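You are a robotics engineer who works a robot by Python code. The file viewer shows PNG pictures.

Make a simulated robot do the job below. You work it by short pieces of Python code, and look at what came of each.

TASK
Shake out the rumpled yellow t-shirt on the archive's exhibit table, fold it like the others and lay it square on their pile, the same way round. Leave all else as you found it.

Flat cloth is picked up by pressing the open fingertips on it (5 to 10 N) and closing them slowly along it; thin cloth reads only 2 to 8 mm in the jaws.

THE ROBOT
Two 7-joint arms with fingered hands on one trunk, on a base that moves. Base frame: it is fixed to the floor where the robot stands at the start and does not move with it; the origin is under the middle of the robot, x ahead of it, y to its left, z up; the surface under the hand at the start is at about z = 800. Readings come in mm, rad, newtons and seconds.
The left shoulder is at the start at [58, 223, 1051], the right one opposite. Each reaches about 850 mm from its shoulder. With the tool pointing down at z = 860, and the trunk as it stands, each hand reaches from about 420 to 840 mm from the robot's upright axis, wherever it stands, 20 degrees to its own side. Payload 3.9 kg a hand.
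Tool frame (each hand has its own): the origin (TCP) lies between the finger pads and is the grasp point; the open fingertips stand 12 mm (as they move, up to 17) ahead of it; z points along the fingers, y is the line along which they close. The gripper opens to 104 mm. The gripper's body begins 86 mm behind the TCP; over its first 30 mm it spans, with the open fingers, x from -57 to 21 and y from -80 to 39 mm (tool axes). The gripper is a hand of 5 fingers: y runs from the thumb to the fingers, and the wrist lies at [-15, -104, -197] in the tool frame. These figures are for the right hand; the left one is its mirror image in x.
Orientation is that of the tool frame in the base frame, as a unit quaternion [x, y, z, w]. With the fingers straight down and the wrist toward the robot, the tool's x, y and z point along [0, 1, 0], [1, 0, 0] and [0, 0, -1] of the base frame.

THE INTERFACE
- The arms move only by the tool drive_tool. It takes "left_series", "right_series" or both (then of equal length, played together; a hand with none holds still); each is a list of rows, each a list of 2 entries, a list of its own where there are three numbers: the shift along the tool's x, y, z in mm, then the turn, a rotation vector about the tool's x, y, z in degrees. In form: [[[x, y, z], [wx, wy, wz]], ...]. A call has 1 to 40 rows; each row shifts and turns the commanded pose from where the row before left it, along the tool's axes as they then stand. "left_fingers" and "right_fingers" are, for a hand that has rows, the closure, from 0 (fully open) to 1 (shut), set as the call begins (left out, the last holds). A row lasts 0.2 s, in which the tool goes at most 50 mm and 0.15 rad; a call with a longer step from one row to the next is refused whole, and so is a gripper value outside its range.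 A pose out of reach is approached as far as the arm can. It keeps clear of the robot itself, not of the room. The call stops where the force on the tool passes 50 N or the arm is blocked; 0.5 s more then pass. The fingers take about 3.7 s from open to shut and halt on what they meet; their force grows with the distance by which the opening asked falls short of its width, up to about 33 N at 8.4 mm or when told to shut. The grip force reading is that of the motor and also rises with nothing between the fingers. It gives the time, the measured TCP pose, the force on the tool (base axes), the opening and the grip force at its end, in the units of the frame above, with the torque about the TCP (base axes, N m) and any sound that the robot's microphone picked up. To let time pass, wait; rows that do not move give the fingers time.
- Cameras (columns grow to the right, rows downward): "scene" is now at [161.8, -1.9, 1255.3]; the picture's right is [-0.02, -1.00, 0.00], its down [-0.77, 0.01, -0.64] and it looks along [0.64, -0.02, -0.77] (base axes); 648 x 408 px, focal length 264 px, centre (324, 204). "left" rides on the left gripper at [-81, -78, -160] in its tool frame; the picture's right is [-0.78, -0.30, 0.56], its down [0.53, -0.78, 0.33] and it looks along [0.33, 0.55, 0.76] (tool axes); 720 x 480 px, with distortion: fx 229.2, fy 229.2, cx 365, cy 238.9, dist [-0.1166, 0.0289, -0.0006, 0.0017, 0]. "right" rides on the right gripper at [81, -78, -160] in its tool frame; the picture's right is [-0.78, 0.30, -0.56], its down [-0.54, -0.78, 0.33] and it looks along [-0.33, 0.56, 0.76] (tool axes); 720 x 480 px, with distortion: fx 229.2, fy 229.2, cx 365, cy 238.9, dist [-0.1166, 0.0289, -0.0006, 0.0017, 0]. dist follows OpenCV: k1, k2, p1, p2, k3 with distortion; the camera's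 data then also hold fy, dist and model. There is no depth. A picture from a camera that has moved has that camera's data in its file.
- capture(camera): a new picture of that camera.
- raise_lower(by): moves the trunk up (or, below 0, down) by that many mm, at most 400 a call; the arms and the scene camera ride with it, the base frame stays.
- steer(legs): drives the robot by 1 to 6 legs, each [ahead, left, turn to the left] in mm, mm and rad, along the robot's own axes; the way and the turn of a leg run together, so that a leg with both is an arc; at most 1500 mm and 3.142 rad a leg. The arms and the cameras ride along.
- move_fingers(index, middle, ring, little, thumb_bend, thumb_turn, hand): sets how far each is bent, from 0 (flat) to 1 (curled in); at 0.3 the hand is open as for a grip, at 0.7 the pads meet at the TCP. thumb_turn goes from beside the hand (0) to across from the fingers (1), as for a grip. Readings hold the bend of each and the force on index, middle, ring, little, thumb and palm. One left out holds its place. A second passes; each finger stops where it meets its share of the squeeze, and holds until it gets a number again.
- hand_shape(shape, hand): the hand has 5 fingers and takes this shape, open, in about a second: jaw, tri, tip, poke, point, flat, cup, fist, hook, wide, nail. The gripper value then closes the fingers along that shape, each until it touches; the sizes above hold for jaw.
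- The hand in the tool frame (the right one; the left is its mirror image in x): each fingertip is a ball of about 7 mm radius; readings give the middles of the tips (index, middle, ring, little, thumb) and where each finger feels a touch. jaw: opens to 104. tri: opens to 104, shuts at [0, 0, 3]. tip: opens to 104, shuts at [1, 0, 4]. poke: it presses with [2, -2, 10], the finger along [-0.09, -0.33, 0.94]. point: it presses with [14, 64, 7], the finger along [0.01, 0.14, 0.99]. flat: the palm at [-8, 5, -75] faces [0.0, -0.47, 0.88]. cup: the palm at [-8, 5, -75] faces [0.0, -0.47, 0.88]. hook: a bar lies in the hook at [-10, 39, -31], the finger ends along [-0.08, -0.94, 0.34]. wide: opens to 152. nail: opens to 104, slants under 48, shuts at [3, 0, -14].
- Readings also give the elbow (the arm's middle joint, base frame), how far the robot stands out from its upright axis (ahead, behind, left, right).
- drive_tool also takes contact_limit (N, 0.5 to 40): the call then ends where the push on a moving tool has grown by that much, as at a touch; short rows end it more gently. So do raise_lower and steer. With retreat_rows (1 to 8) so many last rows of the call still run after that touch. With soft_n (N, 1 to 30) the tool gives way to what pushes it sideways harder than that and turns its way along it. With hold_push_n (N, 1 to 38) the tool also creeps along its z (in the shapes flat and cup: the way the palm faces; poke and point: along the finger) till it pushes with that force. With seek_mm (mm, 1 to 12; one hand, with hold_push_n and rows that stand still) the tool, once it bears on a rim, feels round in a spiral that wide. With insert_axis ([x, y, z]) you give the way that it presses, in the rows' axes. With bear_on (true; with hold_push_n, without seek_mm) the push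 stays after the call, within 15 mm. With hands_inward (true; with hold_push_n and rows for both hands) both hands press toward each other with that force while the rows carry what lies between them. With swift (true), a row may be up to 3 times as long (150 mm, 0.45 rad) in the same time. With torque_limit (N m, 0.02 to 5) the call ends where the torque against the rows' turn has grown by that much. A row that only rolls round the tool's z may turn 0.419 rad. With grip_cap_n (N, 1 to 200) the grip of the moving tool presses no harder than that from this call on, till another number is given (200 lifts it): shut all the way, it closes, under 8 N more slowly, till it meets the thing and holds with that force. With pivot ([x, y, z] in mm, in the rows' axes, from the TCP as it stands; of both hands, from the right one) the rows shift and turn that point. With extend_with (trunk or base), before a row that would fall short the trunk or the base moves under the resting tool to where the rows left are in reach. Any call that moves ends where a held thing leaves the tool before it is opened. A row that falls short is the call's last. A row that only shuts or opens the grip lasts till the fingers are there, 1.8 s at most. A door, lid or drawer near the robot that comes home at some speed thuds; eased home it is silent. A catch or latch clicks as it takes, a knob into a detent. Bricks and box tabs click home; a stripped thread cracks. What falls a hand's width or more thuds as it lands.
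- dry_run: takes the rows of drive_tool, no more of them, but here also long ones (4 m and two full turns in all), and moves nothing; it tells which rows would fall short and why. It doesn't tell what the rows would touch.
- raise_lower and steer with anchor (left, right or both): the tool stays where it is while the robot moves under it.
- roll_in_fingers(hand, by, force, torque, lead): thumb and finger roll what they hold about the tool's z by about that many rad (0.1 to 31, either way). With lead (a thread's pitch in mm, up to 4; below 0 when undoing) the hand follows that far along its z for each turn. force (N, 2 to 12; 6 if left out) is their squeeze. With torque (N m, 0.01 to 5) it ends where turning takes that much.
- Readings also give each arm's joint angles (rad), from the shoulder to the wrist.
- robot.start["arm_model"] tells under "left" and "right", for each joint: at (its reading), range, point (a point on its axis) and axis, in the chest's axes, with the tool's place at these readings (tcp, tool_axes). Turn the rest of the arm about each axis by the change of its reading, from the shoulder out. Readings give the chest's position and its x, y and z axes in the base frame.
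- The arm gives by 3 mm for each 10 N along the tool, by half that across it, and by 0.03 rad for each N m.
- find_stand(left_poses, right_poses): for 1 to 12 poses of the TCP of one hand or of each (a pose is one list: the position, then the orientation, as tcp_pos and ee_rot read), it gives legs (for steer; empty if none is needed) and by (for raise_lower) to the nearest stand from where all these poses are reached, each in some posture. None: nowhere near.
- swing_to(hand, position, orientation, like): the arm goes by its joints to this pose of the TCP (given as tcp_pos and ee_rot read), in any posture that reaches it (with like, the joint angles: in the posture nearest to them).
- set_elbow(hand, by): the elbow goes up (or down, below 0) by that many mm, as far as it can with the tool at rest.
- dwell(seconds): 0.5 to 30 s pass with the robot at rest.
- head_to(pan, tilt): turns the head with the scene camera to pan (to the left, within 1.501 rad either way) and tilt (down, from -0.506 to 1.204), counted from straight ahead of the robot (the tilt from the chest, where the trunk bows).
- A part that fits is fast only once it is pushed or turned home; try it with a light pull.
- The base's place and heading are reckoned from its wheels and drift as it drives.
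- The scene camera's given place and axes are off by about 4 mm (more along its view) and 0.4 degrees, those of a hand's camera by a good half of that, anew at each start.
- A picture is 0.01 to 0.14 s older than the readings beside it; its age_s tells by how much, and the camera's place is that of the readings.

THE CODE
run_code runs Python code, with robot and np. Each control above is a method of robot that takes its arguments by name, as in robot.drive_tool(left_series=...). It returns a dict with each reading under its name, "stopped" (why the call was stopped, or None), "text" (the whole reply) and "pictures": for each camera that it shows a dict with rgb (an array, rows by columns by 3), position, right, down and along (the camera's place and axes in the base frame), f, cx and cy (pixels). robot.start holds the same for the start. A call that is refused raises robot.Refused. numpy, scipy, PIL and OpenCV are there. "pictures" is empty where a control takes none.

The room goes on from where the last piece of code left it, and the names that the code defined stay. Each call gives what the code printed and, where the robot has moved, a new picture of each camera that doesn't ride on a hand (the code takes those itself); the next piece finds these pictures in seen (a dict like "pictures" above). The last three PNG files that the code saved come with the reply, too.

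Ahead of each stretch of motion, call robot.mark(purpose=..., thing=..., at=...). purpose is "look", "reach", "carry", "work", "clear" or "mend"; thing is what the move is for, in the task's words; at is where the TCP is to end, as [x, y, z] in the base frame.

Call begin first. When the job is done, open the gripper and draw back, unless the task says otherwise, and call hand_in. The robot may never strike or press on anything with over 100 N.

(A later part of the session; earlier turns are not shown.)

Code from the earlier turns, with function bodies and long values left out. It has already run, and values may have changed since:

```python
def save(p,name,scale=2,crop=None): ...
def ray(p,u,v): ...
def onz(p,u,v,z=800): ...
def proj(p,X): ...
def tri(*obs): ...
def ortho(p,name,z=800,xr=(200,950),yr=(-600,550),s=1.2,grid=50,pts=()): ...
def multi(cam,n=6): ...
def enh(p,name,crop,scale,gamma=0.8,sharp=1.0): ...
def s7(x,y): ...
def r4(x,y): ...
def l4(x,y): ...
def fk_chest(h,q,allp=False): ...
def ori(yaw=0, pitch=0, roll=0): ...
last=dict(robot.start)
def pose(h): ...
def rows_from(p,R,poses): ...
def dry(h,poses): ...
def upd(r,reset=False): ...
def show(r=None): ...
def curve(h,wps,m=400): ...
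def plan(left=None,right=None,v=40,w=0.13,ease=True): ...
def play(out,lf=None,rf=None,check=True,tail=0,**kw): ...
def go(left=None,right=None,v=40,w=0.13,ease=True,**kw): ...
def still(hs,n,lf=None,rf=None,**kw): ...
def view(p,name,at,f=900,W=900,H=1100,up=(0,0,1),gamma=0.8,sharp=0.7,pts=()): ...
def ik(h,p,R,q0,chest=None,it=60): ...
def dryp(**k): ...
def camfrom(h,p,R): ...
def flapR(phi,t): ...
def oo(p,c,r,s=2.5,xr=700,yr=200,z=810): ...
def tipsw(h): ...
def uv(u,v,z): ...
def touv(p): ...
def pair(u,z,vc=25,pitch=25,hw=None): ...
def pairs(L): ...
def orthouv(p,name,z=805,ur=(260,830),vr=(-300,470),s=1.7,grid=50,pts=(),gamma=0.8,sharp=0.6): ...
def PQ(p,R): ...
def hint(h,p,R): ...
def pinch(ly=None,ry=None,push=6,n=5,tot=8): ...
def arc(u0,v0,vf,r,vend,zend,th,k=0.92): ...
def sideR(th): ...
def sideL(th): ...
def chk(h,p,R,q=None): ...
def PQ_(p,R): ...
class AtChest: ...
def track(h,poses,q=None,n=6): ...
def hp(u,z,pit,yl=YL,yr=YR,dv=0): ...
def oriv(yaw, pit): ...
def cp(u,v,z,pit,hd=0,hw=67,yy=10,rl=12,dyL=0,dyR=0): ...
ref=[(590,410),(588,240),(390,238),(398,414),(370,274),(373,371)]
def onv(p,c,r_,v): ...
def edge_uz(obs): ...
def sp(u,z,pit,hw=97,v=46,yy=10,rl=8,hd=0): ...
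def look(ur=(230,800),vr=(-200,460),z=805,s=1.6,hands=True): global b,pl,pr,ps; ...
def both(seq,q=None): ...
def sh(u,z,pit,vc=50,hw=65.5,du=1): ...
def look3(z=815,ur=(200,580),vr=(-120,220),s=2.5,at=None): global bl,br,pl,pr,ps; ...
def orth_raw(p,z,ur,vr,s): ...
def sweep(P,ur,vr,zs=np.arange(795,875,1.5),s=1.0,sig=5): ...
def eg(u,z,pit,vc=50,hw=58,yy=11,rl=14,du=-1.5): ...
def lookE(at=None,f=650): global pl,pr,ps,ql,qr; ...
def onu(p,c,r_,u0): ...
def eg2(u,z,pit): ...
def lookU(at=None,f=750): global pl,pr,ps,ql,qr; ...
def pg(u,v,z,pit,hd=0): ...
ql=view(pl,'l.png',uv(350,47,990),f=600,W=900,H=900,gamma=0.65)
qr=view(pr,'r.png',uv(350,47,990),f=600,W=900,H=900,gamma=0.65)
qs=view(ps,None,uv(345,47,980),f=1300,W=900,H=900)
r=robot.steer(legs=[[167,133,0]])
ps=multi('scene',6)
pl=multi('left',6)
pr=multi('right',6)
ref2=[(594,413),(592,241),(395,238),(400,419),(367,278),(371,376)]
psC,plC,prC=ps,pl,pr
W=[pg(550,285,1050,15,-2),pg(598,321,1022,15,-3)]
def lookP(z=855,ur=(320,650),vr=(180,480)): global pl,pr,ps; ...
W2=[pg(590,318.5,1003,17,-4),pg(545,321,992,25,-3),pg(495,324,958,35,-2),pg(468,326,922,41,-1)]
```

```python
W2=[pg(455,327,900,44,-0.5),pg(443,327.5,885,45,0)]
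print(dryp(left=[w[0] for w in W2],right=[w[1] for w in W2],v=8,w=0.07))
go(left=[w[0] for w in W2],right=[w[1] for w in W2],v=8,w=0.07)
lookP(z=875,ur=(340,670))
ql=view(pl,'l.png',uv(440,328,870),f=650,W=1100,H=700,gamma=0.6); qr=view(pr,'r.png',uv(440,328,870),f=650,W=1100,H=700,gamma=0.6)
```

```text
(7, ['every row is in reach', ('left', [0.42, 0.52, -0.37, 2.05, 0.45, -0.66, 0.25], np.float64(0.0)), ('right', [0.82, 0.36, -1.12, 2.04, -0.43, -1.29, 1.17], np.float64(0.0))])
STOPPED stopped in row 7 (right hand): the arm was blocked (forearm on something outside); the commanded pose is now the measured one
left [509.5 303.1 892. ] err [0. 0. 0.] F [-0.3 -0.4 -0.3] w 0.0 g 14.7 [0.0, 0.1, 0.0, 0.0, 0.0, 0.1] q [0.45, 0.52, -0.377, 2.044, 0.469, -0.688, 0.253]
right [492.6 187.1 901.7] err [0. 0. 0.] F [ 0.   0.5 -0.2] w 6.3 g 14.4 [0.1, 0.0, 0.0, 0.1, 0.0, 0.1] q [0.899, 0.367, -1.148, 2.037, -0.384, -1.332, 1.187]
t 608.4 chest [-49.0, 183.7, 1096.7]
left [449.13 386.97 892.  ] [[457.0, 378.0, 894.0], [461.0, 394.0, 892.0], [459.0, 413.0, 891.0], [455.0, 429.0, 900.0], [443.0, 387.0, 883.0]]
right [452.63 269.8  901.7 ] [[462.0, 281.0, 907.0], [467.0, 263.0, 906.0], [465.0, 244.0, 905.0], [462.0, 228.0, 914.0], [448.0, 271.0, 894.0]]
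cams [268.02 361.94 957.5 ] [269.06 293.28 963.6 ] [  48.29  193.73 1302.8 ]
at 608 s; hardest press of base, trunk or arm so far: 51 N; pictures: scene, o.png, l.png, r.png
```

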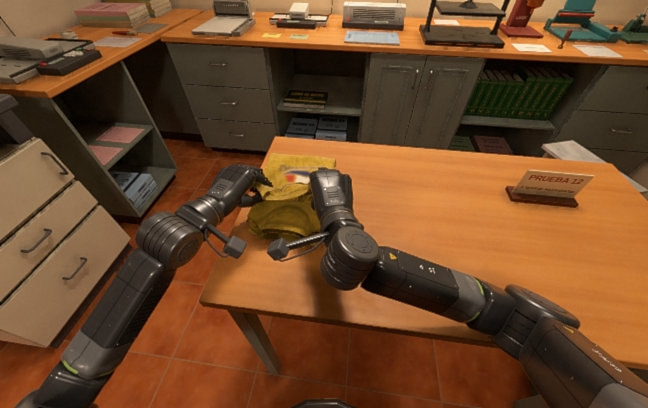

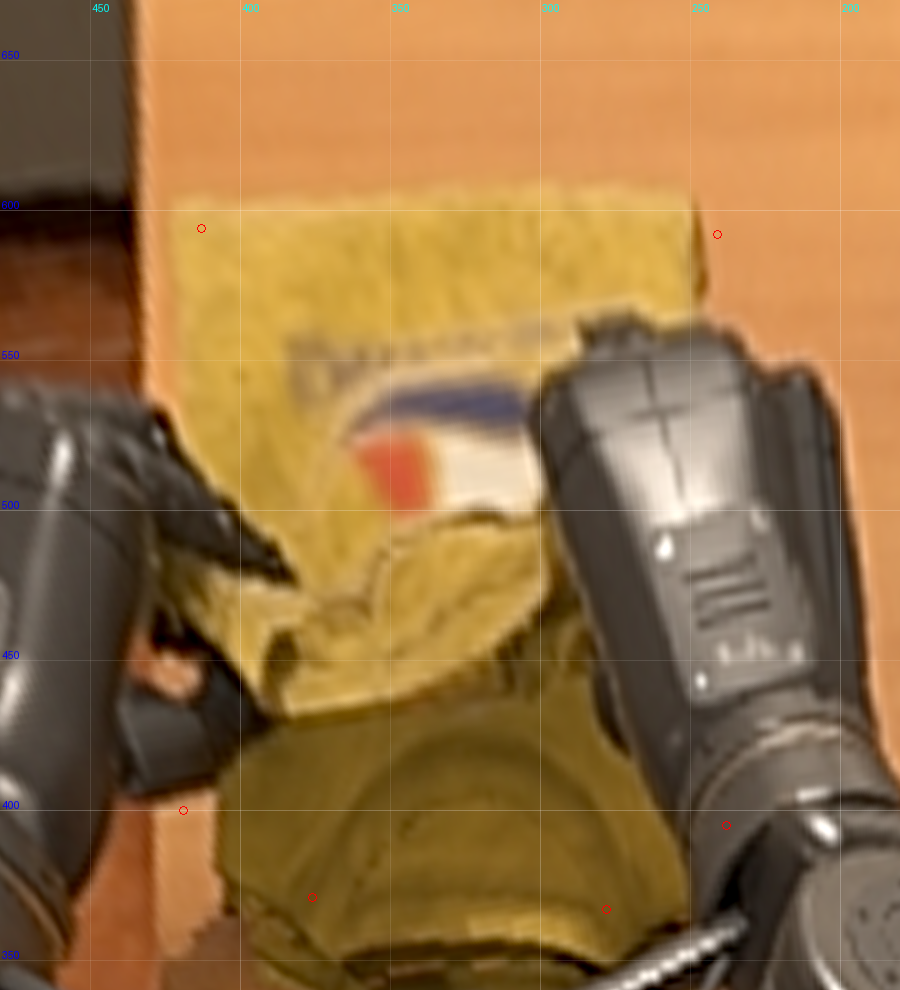

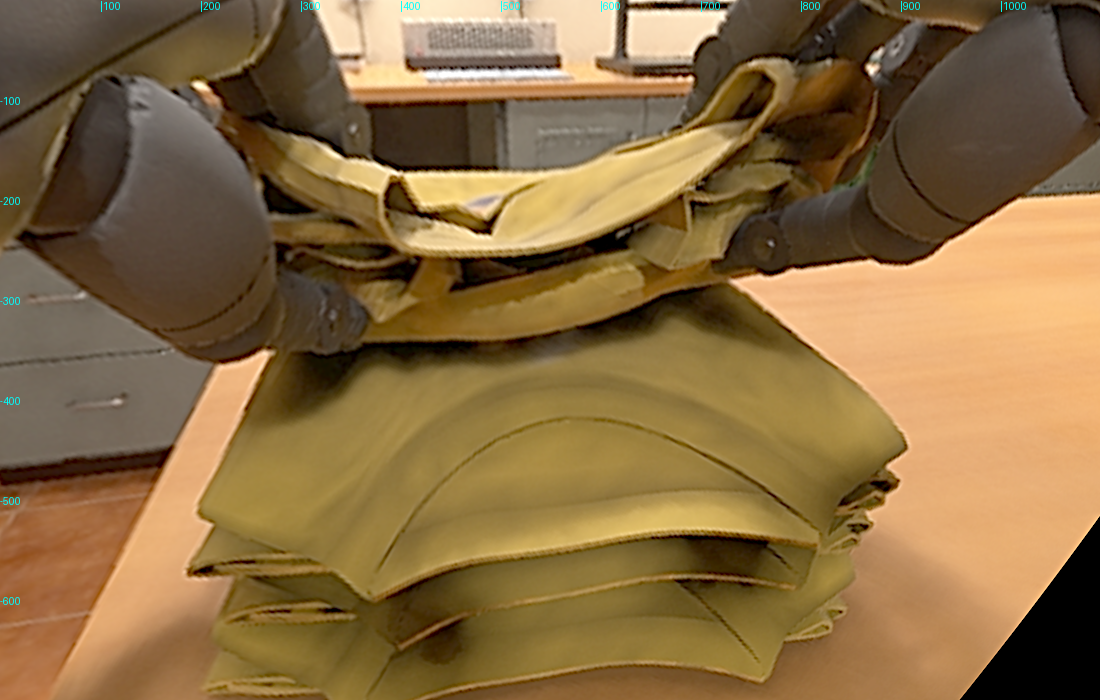

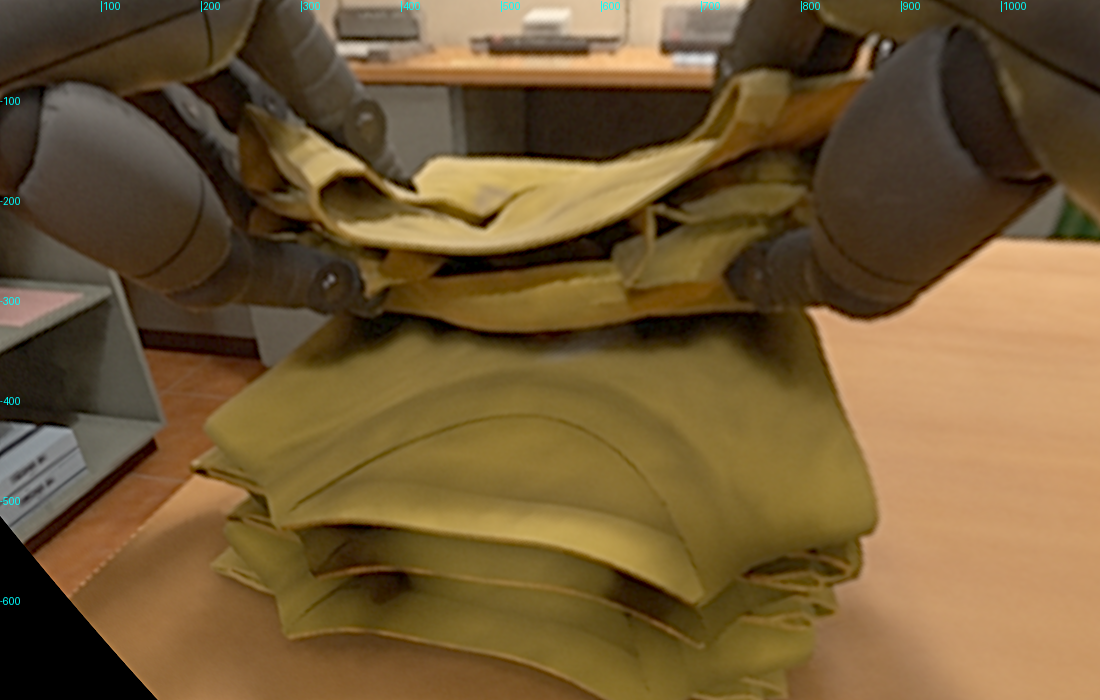

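```python
for h in ('left','right'): print(h,'elbow',touv(np.array(last[h+'_elbow'],float)))
print(last['text'] if 'text' in last else '')
print(last['trunk travel left (down, up)'])
```

```text
left elbow [  1.7  571.99 827.  ]
right elbow [ 238.01 -100.19  877.  ]
time: 0.0
left_tcp_pos: [565.2, 255.3, 978.9]
left_ee_rot: [0.708, 0.706, 0.0, 0.0]
left_force: [0.0, 0.0, 0.0]
left_ft_torque: [0.0, 0.0, 0.0]
left_gripper_width: 103.6
left_finger_force: 0.1
left_shape: jaw
left_bend: [0.3, 0.3, 0.3, 0.3, 0.3, 0.97]
left_finger forces: [0.0, 0.0, 0.0, 0.0, 0.1, 0.0]
left_fingertips: [[-5.5, 58.9, 2.7], [11.1, 58.6, 4.0], [27.6, 59.7, -0.1], [43.9, 56.9, -18.9], [-0.1, -58.8, 2.6]]
left_joint angles: [1.496, 0.826, -0.812, 1.801, 1.033, -1.71, 0.712]
left_elbow: [287.0, 454.0, 1008.0]
right_tcp_pos: [529.2, -239.8, 1019.8]
right_ee_rot: [0.706, 0.708, -0.001, -0.001]
right_force: [0.0, 0.0, 0.0]
right_ft_torque: [0.0, 0.0, 0.0]
right_gripper_width: 103.6
right_finger_force: 0.0
right_shape: jaw
right_bend: [0.3, 0.3, 0.3, 0.3, 0.3, 0.97]
right_finger forces: [0.0, 0.0, 0.1, 0.1, 0.0, 0.0]
right_fingertips: [[6.0, 58.5, 2.9], [-10.9, 59.6, 4.1], [-28.8, 59.7, 0.4], [-43.4, 57.2, -18.2], [0.1, -58.8, 1.9]]
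right_joint angles: [1.738, 0.895, -1.005, 1.887, -1.93, 1.717, -2.292]
right_elbow: [276.0, -468.0, 1061.0]
trunk travel left (down, up): [-175.0, 217.0]
robot x, y, heading: [-2.9, -1.7, -0.001]
stands out: [640.0, 420.0, 540.0, 550.0]
chest position: [20.7, -0.0, 1056.6]
chest axes: [[0.9856, 0.0, -0.1689], [0.0, 1.0, 0.0], [0.1689, 0.0, 0.9856]]
head pan, tilt: [-0.023, 0.707]
[-213.0, 178.0]
at 608 s; hardest press of base, trunk or arm so far: 51 N; pictures: none, as the robot has not moved
```

```python
robot.mark(purpose='mend',thing='right elbow, off the table edge',at=pose('right')[0].tolist())
r=robot.set_elbow(hand='right',by=90); upd(r,True); show(r)
for h in ('left','right'): print(h,'elbow',touv(np.array(last[h+'_elbow'],float)),touv(pose(h)[0]))
def elb(h,q):
    C=np.array(last['chest axes']).T; c0=np.array(last['chest position'])
    pos,Rt,P,A=fk_chest(h,q,True); return touv(C@P[3]+c0).round(0),touv(C@P[5]+c0).round(0)
for h in ('left','right'): print(elb(h,last[h+'_joint angles']))
```

```text
left [509.8 303.1 891.8] err [0. 0. 0.] F [ 0.   0.  -0.1] w 0.0 g 14.5 [0.0, 0.1, 0.1, 0.1, 0.1, 0.0] q [0.45, 0.52, -0.375, 2.044, 0.468, -0.689, 0.253]
right [493.1 187.1 901.6] err [0. 0. 0.] F [0.  0.6 0. ] w 6.1 g 14.3 [0.0, 0.1, 0.1, 0.1, 0.0, 0.0] q [1.234, 0.443, -1.506, 2.037, -0.26, -1.442, 1.517]
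t 609.5 chest [-48.4, 183.6, 1096.5]
left elbow [  1.7  571.99 827.  ] [449.42 387.02 891.8 ]
right elbow [ 289.11 -113.52  961.  ] [453.12 269.88 901.6 ]
(array([  1., 572., 826.]), array([250., 467., 962.]))
(array([ 289., -112.,  961.]), array([254., 189., 972.]))
at 610 s; hardest press of base, trunk or arm so far: 51 N; pictures: scene
```

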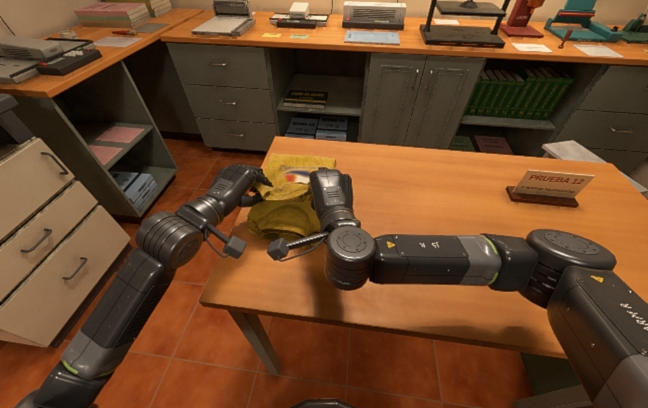

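```python
w=pg(435,327.5,884,45,-1)
o=plan(left=[w[0]],right=[w[1]],v=5,w=0.05)
for h in o:
    q=last[h+'_joint angles']
    for p,R in o[h]: q,e=ik(h,p,R,q)
    print(h,elb(h,q))
robot.mark(purpose='carry',thing='folded yellow t-shirt',at=w[0][0].tolist())
r=play(o); show(r)
for h in ('left','right'): print(h,'elbow',touv(np.array(last[h+'_elbow'],float)))
lookP(z=878,ur=(340,670))
ql=view(pl,'l.png',uv(440,328,870),f=650,W=1100,H=700,gamma=0.6); qr=view(pr,'r.png',uv(440,328,870),f=650,W=1100,H=700,gamma=0.6)
```

```text
left (array([-14., 577., 825.]), array([240., 469., 952.]))
right (array([ 283., -109.,  948.]), array([237., 190., 954.]))
left [496.3 304.4 884.1] err [-0.12 -0.01  0.1 ] F [0.6 0.1 1.3] w 0.0 g 14.5 [0.1, 0.1, 0.2, 0.0, 0.1, 0.0] q [0.4, 0.55, -0.374, 2.068, 0.485, -0.641, 0.243]
right [474.2 189.7 884.4] err [0.1  0.14 0.4 ] F [0.2 0.6 0.4] w 6.1 g 15.0 [0.0, 0.0, 0.1, 0.1, 0.0, 0.0] q [1.196, 0.433, -1.543, 2.061, -0.307, -1.491, 1.538]
t 611.2 chest [-48.9, 183.6, 1097.2]
left elbow [-14.46 577.26 827.  ]
right elbow [ 284.47 -110.28  950.  ]
left [435.9  385.96 884.1 ] [[443.0, 377.0, 886.0], [448.0, 393.0, 884.0], [446.0, 412.0, 883.0], [443.0, 428.0, 892.0], [430.0, 386.0, 875.0]]
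right [434.05 269.16 884.4 ] [[444.0, 280.0, 889.0], [448.0, 262.0, 889.0], [446.0, 244.0, 887.0], [444.0, 227.0, 896.0], [429.0, 270.0, 877.0]]
cams [253.82 364.72 947.9 ] [251.15 294.08 947.8 ] [  48.41  193.65 1303.3 ]
at 611 s; hardest press of base, trunk or arm so far: 51 N; pictures: scene, o.png, l.png, r.png
```

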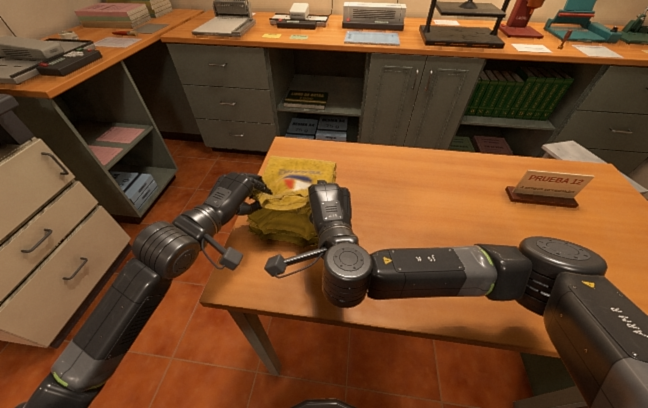

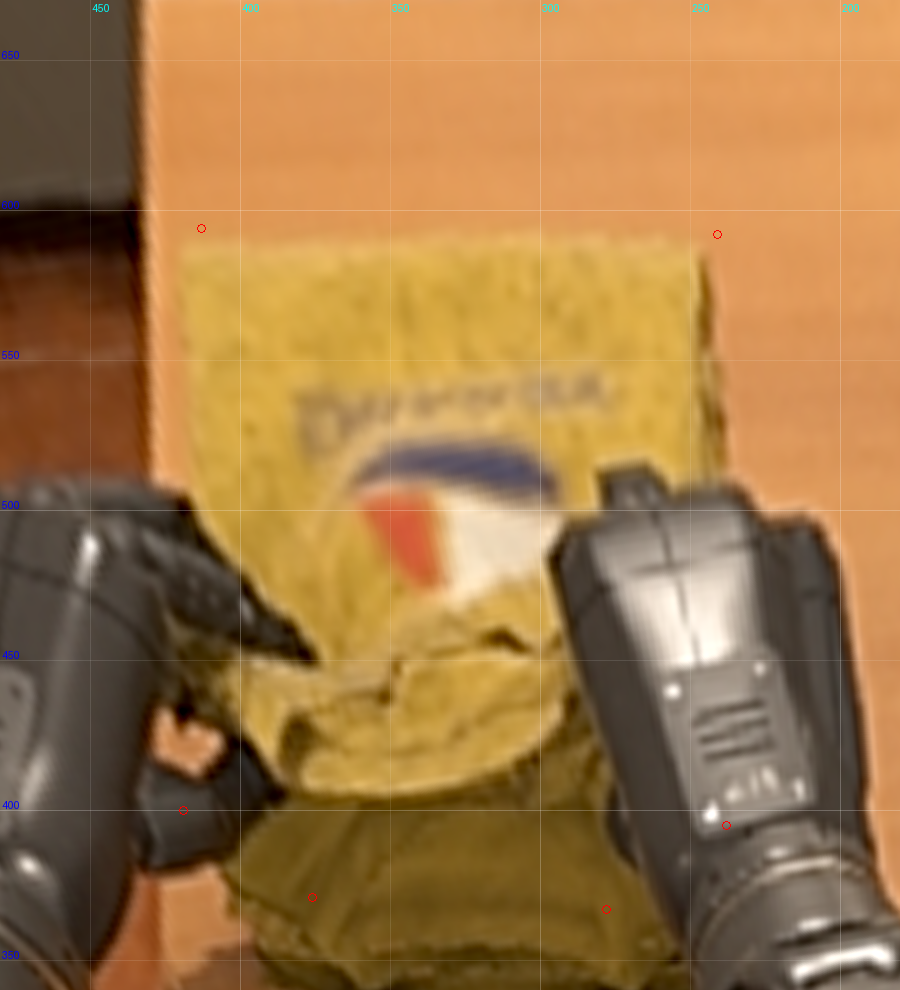

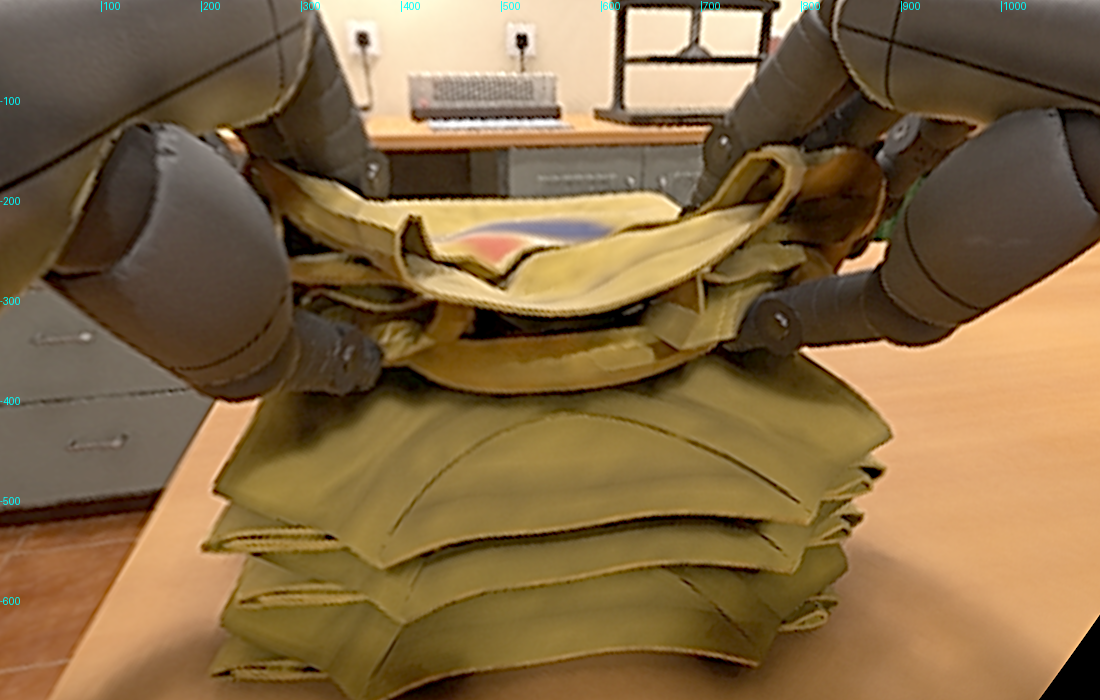

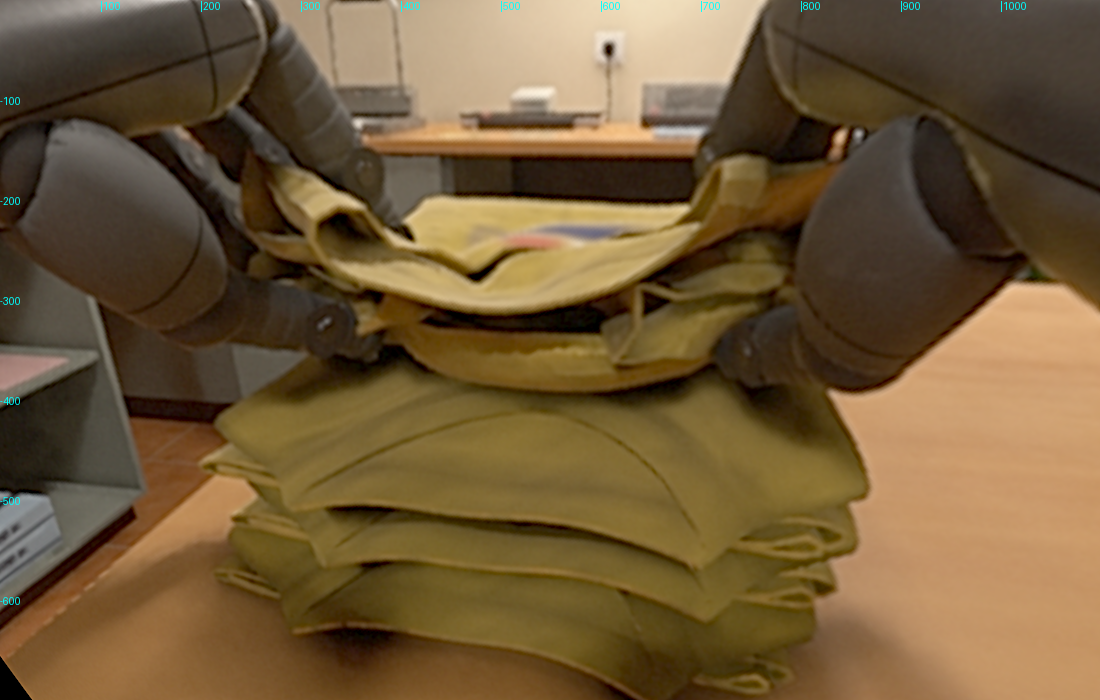

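```python
def shift(w,d): return tuple((p+R@np.array(d,float),R) for p,R in w)
w0=pg(435,327.5,886,45,-1)
w1=shift(w0,[0,13,0])
def pg2(u,z,pit,hw): return cp(u,327.5,z,pit,-1,hw=hw,yy=11,rl=14)
print([touv(x[0]) for x in w1])
W=[pg2(405,896,45,60),pg2(360,896,42,66)]
print(dryp(left=[w1[0]]+[w[0] for w in W],right=[w1[1]]+[w[1] for w in W],v=10))
robot.mark(purpose='clear',thing='folded yellow t-shirt',at=W[-1][0][0].tolist())
o=plan(left=[w1[0]],right=[w1[1]],v=2.9,ease=False); print(len(o['left']))
r=play(o,lf=0.72,rf=0.72,tail=1); show(r)
ps=multi('scene',4); pl=multi('left',4); pr=multi('right',4)
ql=view(pl,'l.png',uv(440,328,870),f=650,W=1100,H=700,gamma=0.6); qr=view(pr,'r.png',uv(440,328,870),f=650,W=1100,H=700,gamma=0.6)
for h in ('left','right'): print(h,touv(pose(h)[0]),[touv(t).round(0).tolist() for t in tipsw(h)],'elbow',touv(np.array(last[h+'_elbow'],float)))
```

```text
[array([445.03, 383.58, 895.05]), array([443.02, 271.55, 894.99])]
(12, ['every row is in reach', ('left', [0.22, 0.66, -0.25, 2.32, 0.49, -0.76, 0.33], np.float64(0.0)), ('right', [1.16, 0.38, -1.56, 2.27, -0.31, -1.74, 1.49], np.float64(0.0))])
5
left [504.8 300.1 895. ] err [-0.08 -0.37 -0.05] F [-0.3 -0.1 -0.3] w 28.9 g 0.0 [0.0, 0.0, 0.0, 0.1, 0.0, 0.0] q [0.449, 0.536, -0.382, 2.056, 0.49, -0.675, 0.248]
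right [483.5 190.4 894.9] err [ 0.06 -0.1  -0.09] F [-0.2  0.5  0.1] w 29.4 g 0.1 [0.0, 0.0, 0.0, 0.0, 0.1, 0.1] q [1.215, 0.428, -1.517, 2.047, -0.274, -1.475, 1.518]
t 612.7 chest [-48.8, 183.5, 1097.2]
left [445.02 383.2  895.  ] [[462.0, 372.0, 908.0], [466.0, 388.0, 906.0], [469.0, 405.0, 909.0], [467.0, 422.0, 918.0], [432.0, 387.0, 877.0]] elbow [ -0.96 575.58 829.  ]
right [443.09 271.47 894.9 ] [[458.0, 282.0, 907.0], [464.0, 265.0, 907.0], [467.0, 249.0, 908.0], [464.0, 233.0, 919.0], [429.0, 267.0, 877.0]] elbow [ 287.25 -108.77  956.  ]
at 613 s; hardest press of base, trunk or arm so far: 51 N; pictures: scene, l.png, r.png
```

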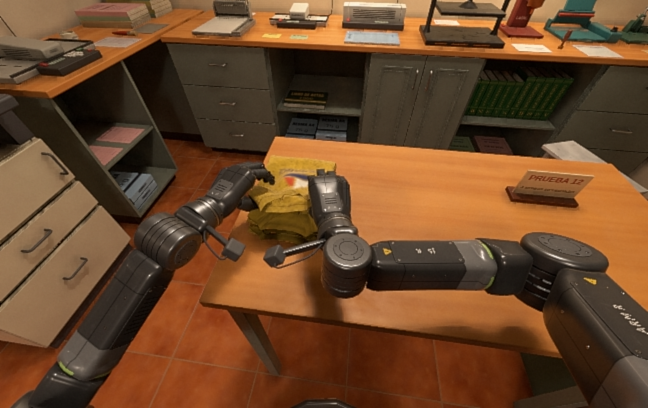

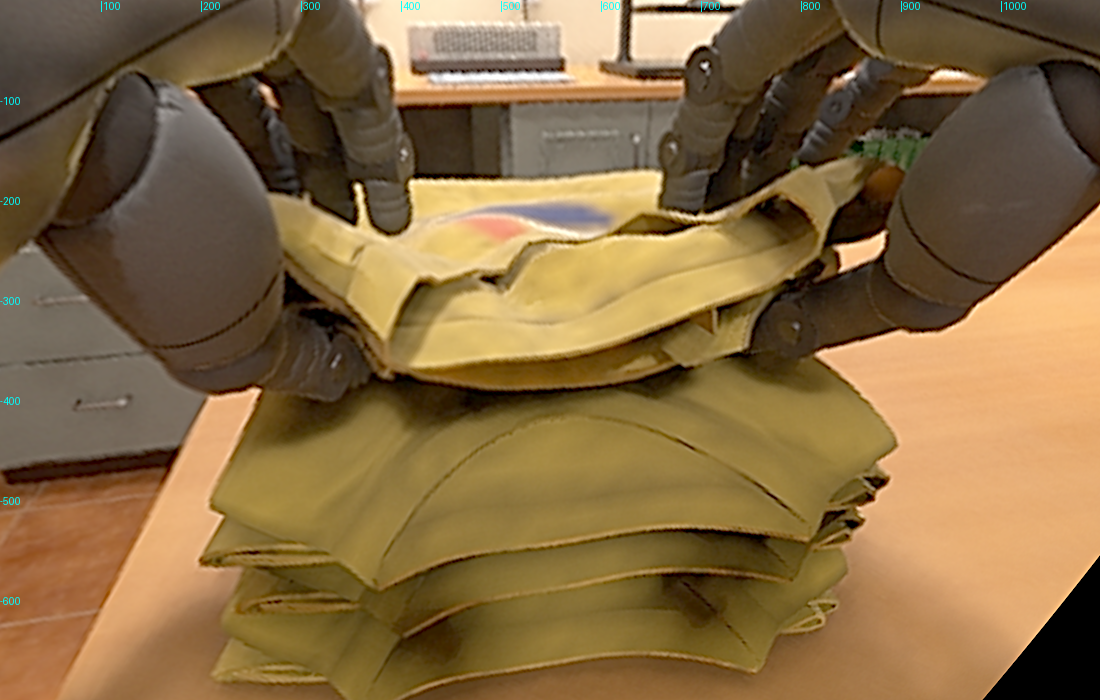

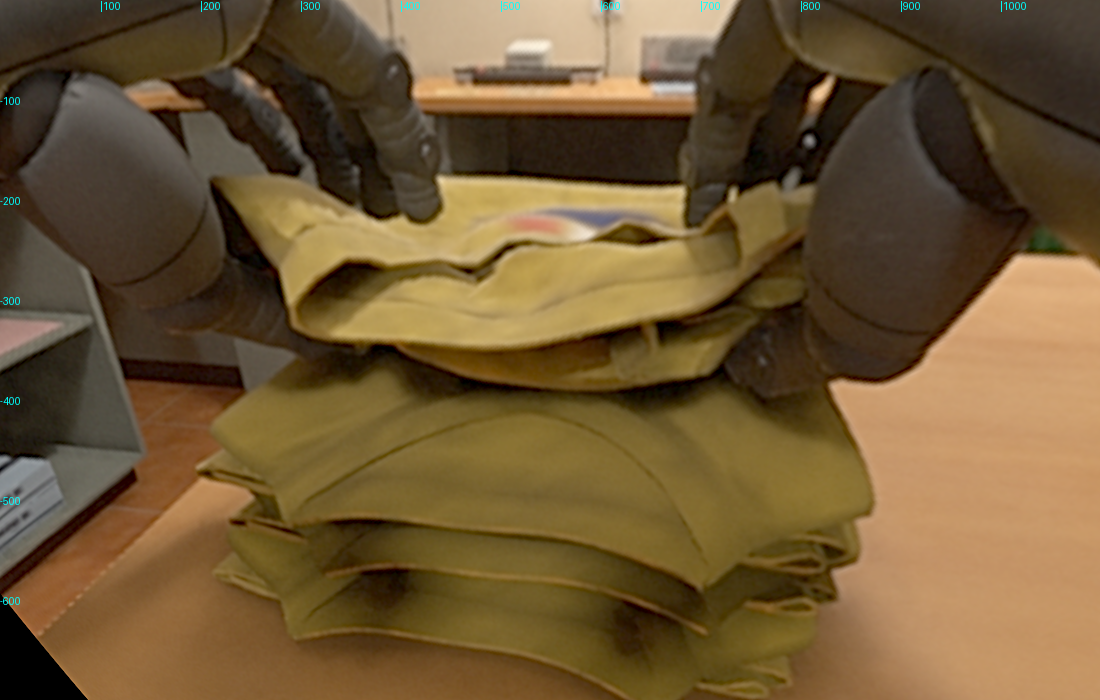

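```python
W=[pg2(432,901,45,56),pg2(400,902,44,59),pg2(360,903,42,66)]
print(dryp(left=[w[0] for w in W],right=[w[1] for w in W],v=9))
go(left=[w[0] for w in W],right=[w[1] for w in W],v=9,lf=0.62,rf=0.62)
lookP(z=878,ur=(320,650))
ql=view(pl,'l.png',uv(420,328,865),f=850,W=1100,H=700,gamma=0.6); qr=view(pr,'r.png',uv(420,328,865),f=850,W=1100,H=700,gamma=0.6)
for h in ('left','right'): print(h,'elbow',touv(np.array(last[h+'_elbow'],float)))
```

```text
(10, ['every row is in reach', ('left', [0.24, 0.66, -0.25, 2.33, 0.5, -0.78, 0.34], np.float64(0.0)), ('right', [1.17, 0.38, -1.55, 2.28, -0.3, -1.75, 1.47], np.float64(0.0))])
left [423.9 324.6 902.8] err [-0.09 -0.2  -0.2 ] F [ 0.  -0.1 -0.5] w 37.4 g 0.0 [0.0, 0.1, 0.0, 0.0, 0.1, 0.0] q [0.237, 0.66, -0.248, 2.339, 0.503, -0.78, 0.34]
right [398.3 195.3 903.7] err [-0.51  0.08  0.7 ] F [0.  0.5 0.1] w 39.0 g 0.0 [0.0, 0.1, 0.1, 0.0, 0.0, 0.1] q [1.173, 0.382, -1.548, 2.288, -0.29, -1.754, 1.473]
t 615.6 chest [-49.3, 183.8, 1096.5]
left [361.09 393.28 902.8 ] [[382.0, 381.0, 918.0], [386.0, 398.0, 917.0], [389.0, 414.0, 919.0], [388.0, 431.0, 929.0], [343.0, 398.0, 882.0]]
right [358.34 261.5  903.7 ] [[378.0, 273.0, 919.0], [383.0, 257.0, 918.0], [388.0, 241.0, 920.0], [385.0, 225.0, 930.0], [339.0, 257.0, 883.0]]
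cams [182.73 371.68 976.2 ] [178.84 286.1  976.  ] [  47.98  193.78 1302.6 ]
left elbow [-66.3  600.61 835.  ]
right elbow [282.85 -95.33 940.  ]
at 616 s; hardest press of base, trunk or arm so far: 51 N; pictures: scene, o.png, l.png, r.png
```

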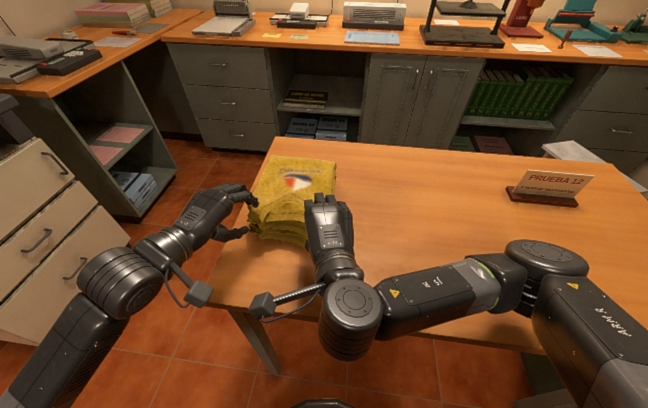

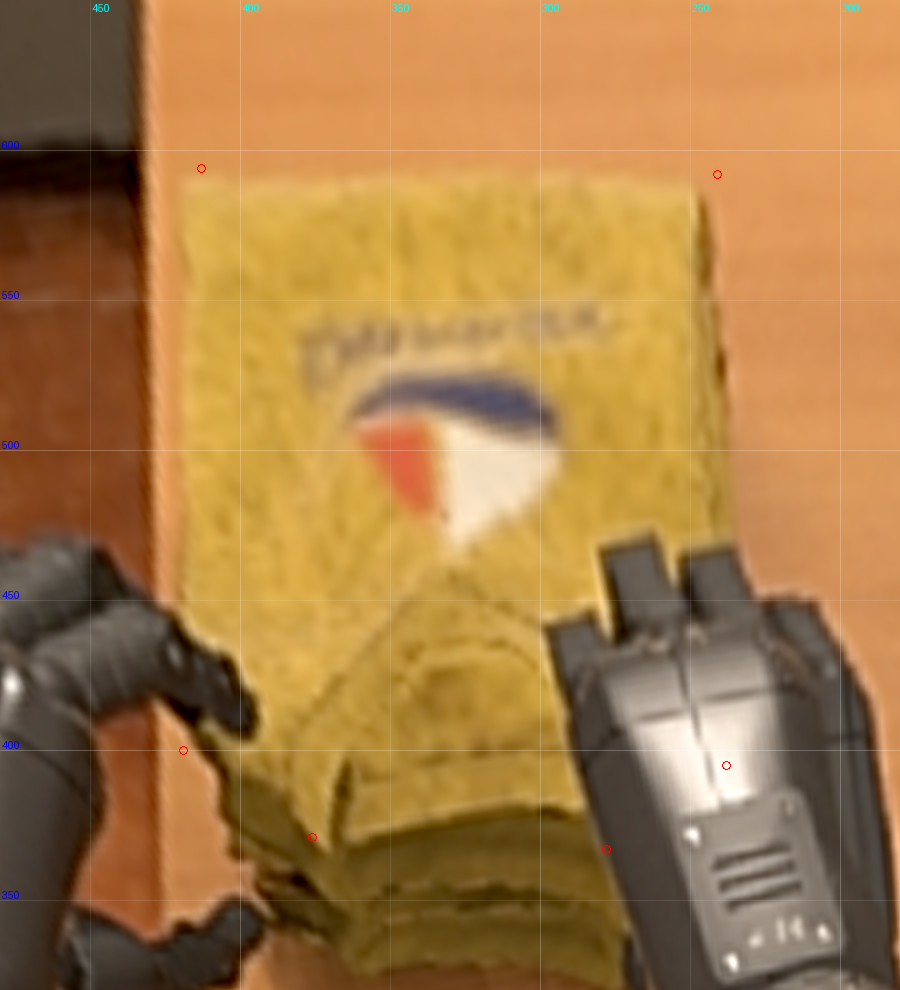

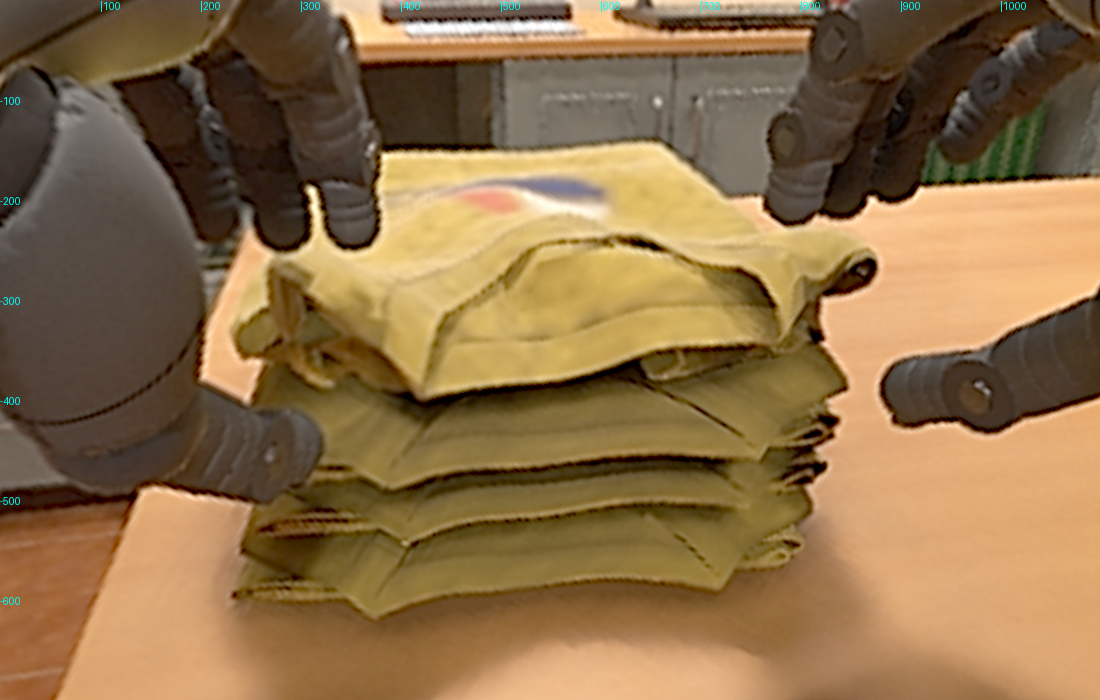

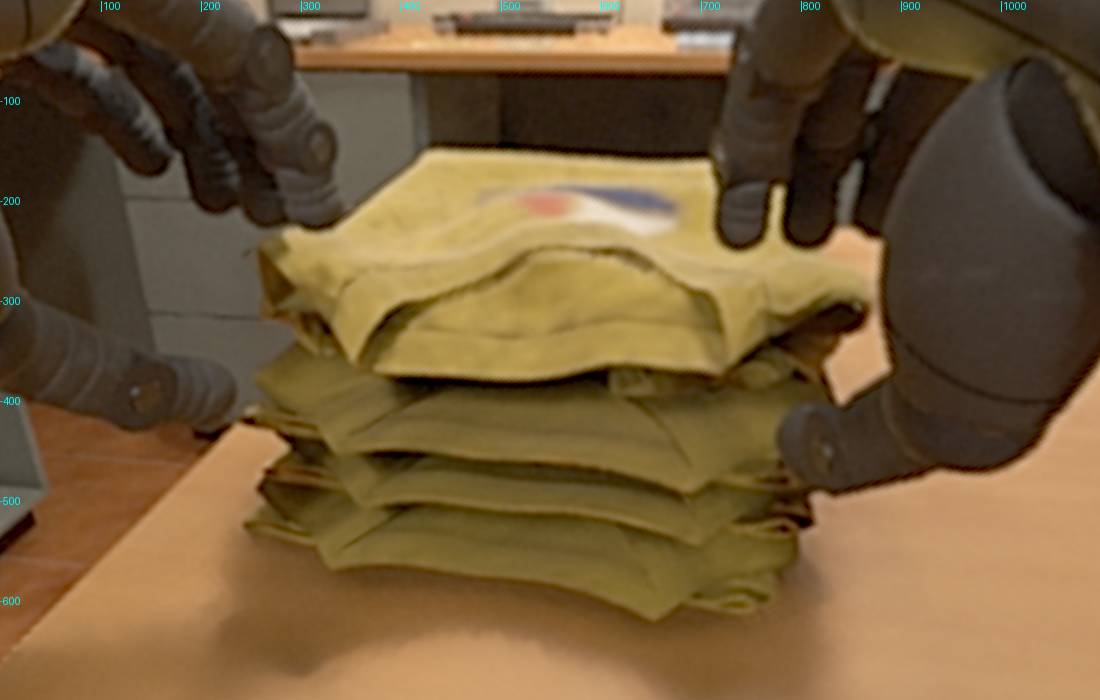

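```python
for n,a,b_ in [('my Ltip',(422,398),(358,370)),('my Rtip',(780,345),(726,375)),('my Lcorner',(277,263),(262,248)),('my Rcorner',(875,262),(866,305)),('my neck',(600,238),(565,247)),('my farR',(658,143),(722,160)),
               ('p3 Ltip',(388,487),(340,451)),('p3 Rtip',(760,457),(693,490)),('p3 Rcorner',(846,385),(838,420)),('p2 Ltip',(405,542),(365,503)),('p2 Rtip',(745,507),(698,543)),('p1 Ltip',(375,617),(330,567)),('p1 Rtip',(720,589),(655,620)),('p1 Lhem',(233,597),(245,524)),('Rflap hem',(655,378),(612,392))]:
    X,e=tri((ql,*a),(qr,*b_)); print(n,touv(X).round(1),e)
zz,cc=sweep([pl,pr],(350,620),(220,440),zs=np.arange(840,925,1.5),sig=5)
for u_ in range(600,360,-15):
    print(u_,' '.join(('%3d'%(zz[620-u_,440-v_]-801) if cc[620-u_,440-v_]>0.65 else '  .') for v_ in range(420,230,-15)))
zz,cc=sweep([plC,prC],(350,620),(220,440),zs=np.arange(830,900,1.5),sig=5)
for u_ in range(480,360,-15):
    print(u_,' '.join(('%3d'%(zz[620-u_,440-v_]-801) if cc[620-u_,440-v_]>0.6 else '  .') for v_ in range(420,230,-15)))
```

```text
my Ltip [366.1 369.2 880.2] [0.0, 0.0]
my Rtip [371.4 275.6 884. ] [0.0, 0.0]
my Lcorner [383.8 400.8 908.1] [2.1, 2.1]
my Rcorner [387.  242.4 899.2] [0.5, 0.5]
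my neck [393.6 319.3 908.2] [0.6, 0.6]
my farR [477.8 278.  915.5] [0.7, 0.7]
p3 Ltip [371.6 379.4 851.9] [0.4, 0.4]
p3 Rtip [363.3 281.5 855.3] [0.1, 0.1]
p3 Rcorner [389.3 244.1 862.5] [1.9, 1.9]
p2 Ltip [377.6 376.5 830.1] [0.1, 0.1]
p2 Rtip [374.5 278.7 831. ] [0.2, 0.2]
p1 Ltip [369.7 386.1 811.8] [0.1, 0.1]
p1 Rtip [363.4 288.8 811.9] [0.1, 0.1]
p1 Lhem [395.2 428.4 803.7] [0.0, 0.0]
Rflap hem [385.1 304.8 870.1] [0.2, 0.2]
600  58   . 123 123   .  87  87 123  90  87 123 123 117
585   .   . 123 112   .  40  90  81  93  91 123   .  93
570  93  93   . 108  94  99  93 108  97  94   .  93  94
555  94  94   . 106  97 102  96  99 100  97   .  94  94
540  94  96   .   . 100 105  99 102 105   .   .  96  40
525  94   .  58   . 103 108 102 105 108   .   .   .  45
510   .  96  63   . 106 109 105 109 111   .   .  96   .
495  76  97   .   . 109 109 108  96  93 121   .  97   .
480  79  97   .   . 112 112  97  97  99  39   .  97 120
465   .  99   .  78 115 115  97  97   .  45 115   .  57
450  82  99 117 117  42  43 118 100   . 117 115   .  55
435 111  54   . 115  49  40 121 103  61 115 115   .   .
420   .   .  88 115  55  45  40  39  67 115   . 103 117
405   .   .   . 115  51  49  39  40  75  73  60   .  75
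390   .   . 103  54  49  57  40  49  49  79  63  96   .
375 123 115 102  90  48  42  46  58  54  55 115 115   .
480  32  50  51  51  53  56  56  50  54  57  68  87  98
465  38  48  51  51  51  56  56  56  54  60  62  98  45
450  39  50  51  51  51  51  54  54  53  62  60   .   .
435  41  51  50  48  47  48  59  65  60  60  62  59  56
420  36  48  47  48  48  41  56  48  56  59  60  63  57
405   .  42  47  48  44  32  42  47  53  59  59  63  59
390   .   .   .  30  44  41  44  50  53  54  59  56  54
375   .  29  42  57   .   .  29  41  44  47  29   .  29
at 616 s; hardest press of base, trunk or arm so far: 51 N; pictures: none, as the robot has not moved
```

```python
Rp=ori(-2,28,0)
palm=np.array([-8,5,-75.])
def palm_at(u,v,z,R=Rp): return (uv(u,v,z)-R@palm,R)
A=palm_at(438,322,960); B=palm_at(438,322,880)
print(touv(A[0]),Rp@np.array([0,-.47,.88]))
Lc=[(uv(335,430,950),ori(-25,35,-10)),(uv(330,490,1010),ori(-15,20,0))]
Rc=[(uv(385,275,915),ori(0,36,6)),A]
print(dryp(left=Lc,right=Rc,v=22))
for h,P in (('left',Lc),('right',Rc+[B])):
    o=plan(**{h:P},v=22); q=last[h+'_joint angles']
    for i,(p,R) in enumerate(o[h]):
        q,e=ik(h,p,R,q)
        if i%3==0 or i==len(o[h])-1: print(h,touv(p).round(0),elb(h,q),q.round(2))
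```

```text
[467.38 334.21 891.43] [-0.  0. -1.]
(9, ['every row is in reach', ('left', [0.83, 0.95, -0.23, 2.33, 0.95, -1.5, 0.57], np.float64(0.0)), ('right', [1.27, 0.11, -1.35, 1.69, 0.04, -1.61, 1.37], np.float64(0.0))])
left [356. 398. 910.] (array([-66., 607., 839.]), array([165., 481., 991.])) [ 0.25  0.68 -0.23  2.35  0.53 -0.82  0.36]
left [334. 437. 957.] (array([-52., 650., 884.]), array([ 152.,  514., 1062.])) [ 0.37  0.84 -0.09  2.41  0.79 -1.06  0.5 ]
left [ 330.  483. 1004.] (array([  3., 681., 948.]), array([ 163.,  518., 1149.])) [ 0.77  0.94 -0.2   2.35  0.93 -1.45  0.57]
left [ 330.  490. 1010.] (array([ 11., 682., 957.]), array([ 166.,  519., 1160.])) [ 0.83  0.94 -0.23  2.33  0.95 -1.51  0.57]
right [366. 265. 907.] (array([283., -87., 941.]), array([172., 191., 991.])) [ 1.18  0.36 -1.51  2.25 -0.25 -1.77  1.48]
right [420. 298. 912.] (array([293., -45., 953.]), array([ 230.,  245., 1018.])) [ 1.22  0.23 -1.38  1.99 -0.07 -1.73  1.44]
right [467. 334. 894.] (array([296.,  -6., 964.]), array([ 285.,  292., 1017.])) [ 1.27  0.12 -1.35  1.7   0.03 -1.61  1.38]
right [467. 334. 845.] (array([287.,  -8., 944.]), array([286., 294., 970.])) [ 1.2   0.12 -1.41  1.64 -0.03 -1.55  1.43]
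right [467. 334. 811.] (array([279.,  -9., 930.]), array([286., 294., 937.])) [ 1.16  0.12 -1.45  1.59 -0.08 -1.5   1.48]
at 616 s; hardest press of base, trunk or arm so far: 51 N; pictures: scene
```

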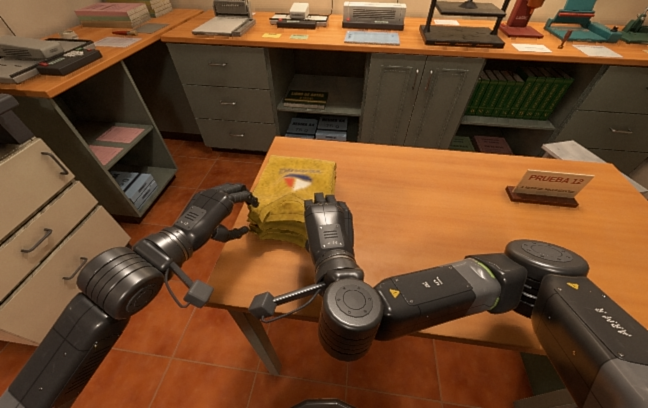

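```python
print('cabinet foot',touv(onz(ps,45,313,0)).round(0),touv(onz(ps,120,215,0)).round(0))
Lc=[(uv(352,440,925),ori(-30,41,-8)),(uv(385,530,955),ori(-42,40,0))]
o=plan(left=Lc,v=22); q=last['left_joint angles']
for p,R in o['left']: q,e=ik('left',p,R,q)
print(elb('left',q),q.round(2))
print(dryp(left=Lc,right=Rc,v=22))
robot.mark(purpose='reach',thing='folded yellow t-shirt on the pile',at=A[0].tolist())
r=robot.hand_shape(shape='flat',hand='right'); upd(r); show(r)
print([touv(t).round(0).tolist() for t in tipsw('right')], last['right_fingertips'])
tp=np.array(last['right_fingertips']); print('at A',[touv(A[0]+Rp@t).round(0).tolist() for t in tp])
```

```text
cabinet foot [ 316. 1601.    0.] [ 938. 1663.    0.]
(array([-74., 705., 974.]), array([ 218.,  652., 1039.])) [ 0.46  1.17 -0.25  1.91  1.86 -0.56 -0.61]
(8, ['every row is in reach', ('left', [0.46, 1.17, -0.25, 1.91, 1.86, -0.56, -0.61], np.float64(0.0)), ('right', [1.27, 0.11, -1.35, 1.69, 0.04, -1.61, 1.37], np.float64(0.0))])
left [424.  324.6 902.9] err [ 0.01 -0.2  -0.1 ] F [-0.1  0.  -0.6] w 37.4 g 0.0 [0.0, 0.0, 0.0, 0.1, 0.0, 0.0] q [0.237, 0.66, -0.248, 2.339, 0.503, -0.78, 0.34]
right [398.4 195.4 903.8] err [-0.41  0.18  0.8 ] F [0.1 0.4 0.3] w 96.0 g 0.0 [0.1, 0.1, 0.0, 0.0, 0.0, 0.0] q [1.173, 0.382, -1.548, 2.288, -0.29, -1.754, 1.473]
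t 616.5 chest [-49.3, 183.8, 1096.5]
[[409.0, 286.0, 980.0], [426.0, 268.0, 977.0], [424.0, 245.0, 979.0], [408.0, 217.0, 971.0], [356.0, 305.0, 974.0]] [[11.3, 91.4, -20.7], [-10.6, 98.6, -11.8], [-32.1, 94.0, -20.2], [-54.1, 71.5, -30.1], [45.4, 52.7, -44.6]]
at A [[536.0, 355.0, 953.0], [550.0, 335.0, 948.0], [545.0, 313.0, 953.0], [523.0, 287.0, 952.0], [486.0, 383.0, 956.0]]
at 617 s; hardest press of base, trunk or arm so far: 51 N; pictures: scene
```

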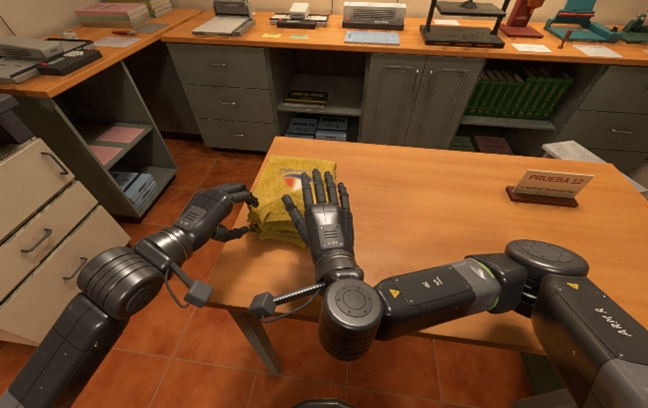

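```python
Rp=ori(-2,32,0)
A=palm_at(445,320,955,Rp)
print([touv(A[0]+Rp@t).round(0).tolist() for t in tp])
Rc=[(uv(395,280,908),ori(0,38,6)),A]
go(left=Lc,right=Rc,v=22,lf=0.0)
for h in ('left','right'): print(h,'elbow',touv(np.array(last[h+'_elbow'],float)))
ps=multi('scene',4); pl=multi('left',8); pr=multi('right',8)
plD=pl
ql=view(pl,'l.png',uv(480,350,880),f=1100,W=1100,H=700,gamma=0.65); qr=view(pr,'r.png',uv(480,328,890),f=700,W=1100,H=700,gamma=0.65)
print('cams',touv(np.array(pl['position'])),touv(np.array(pr['position'])))
```

```text
[[543.0, 353.0, 955.0], [557.0, 333.0, 951.0], [552.0, 311.0, 956.0], [531.0, 286.0, 952.0], [494.0, 381.0, 954.0]]
left [472.  455.1 954.6] err [ 0.82  0.01 -0.4 ] F [-0.4 -0.5 -0.1] w 95.5 g 0.1 [0.1, 0.0, 0.0, 0.0, 0.1, 0.0] q [0.438, 1.143, -0.199, 1.922, 1.812, -0.588, -0.576]
right [529.5 244.5 888.2] err [-0.07 -0.12 -0.55] F [0.  0.5 0.2] w 96.0 g 0.1 [0.0, 0.2, 0.0, 0.0, 0.1, 0.0] q [1.258, 0.134, -1.384, 1.688, -0.042, -1.574, 1.401]
t 619.4 chest [-48.6, 185.1, 1096.5]
left elbow [-71.85 701.18 966.  ]
right elbow [296.53 -11.68 960.  ]
cams [ 206.42  547.77 1026.7 ] [317.83 390.42 981.5 ]
at 626 s; hardest press of base, trunk or arm so far: 51 N; pictures: scene, l.png, r.png
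```

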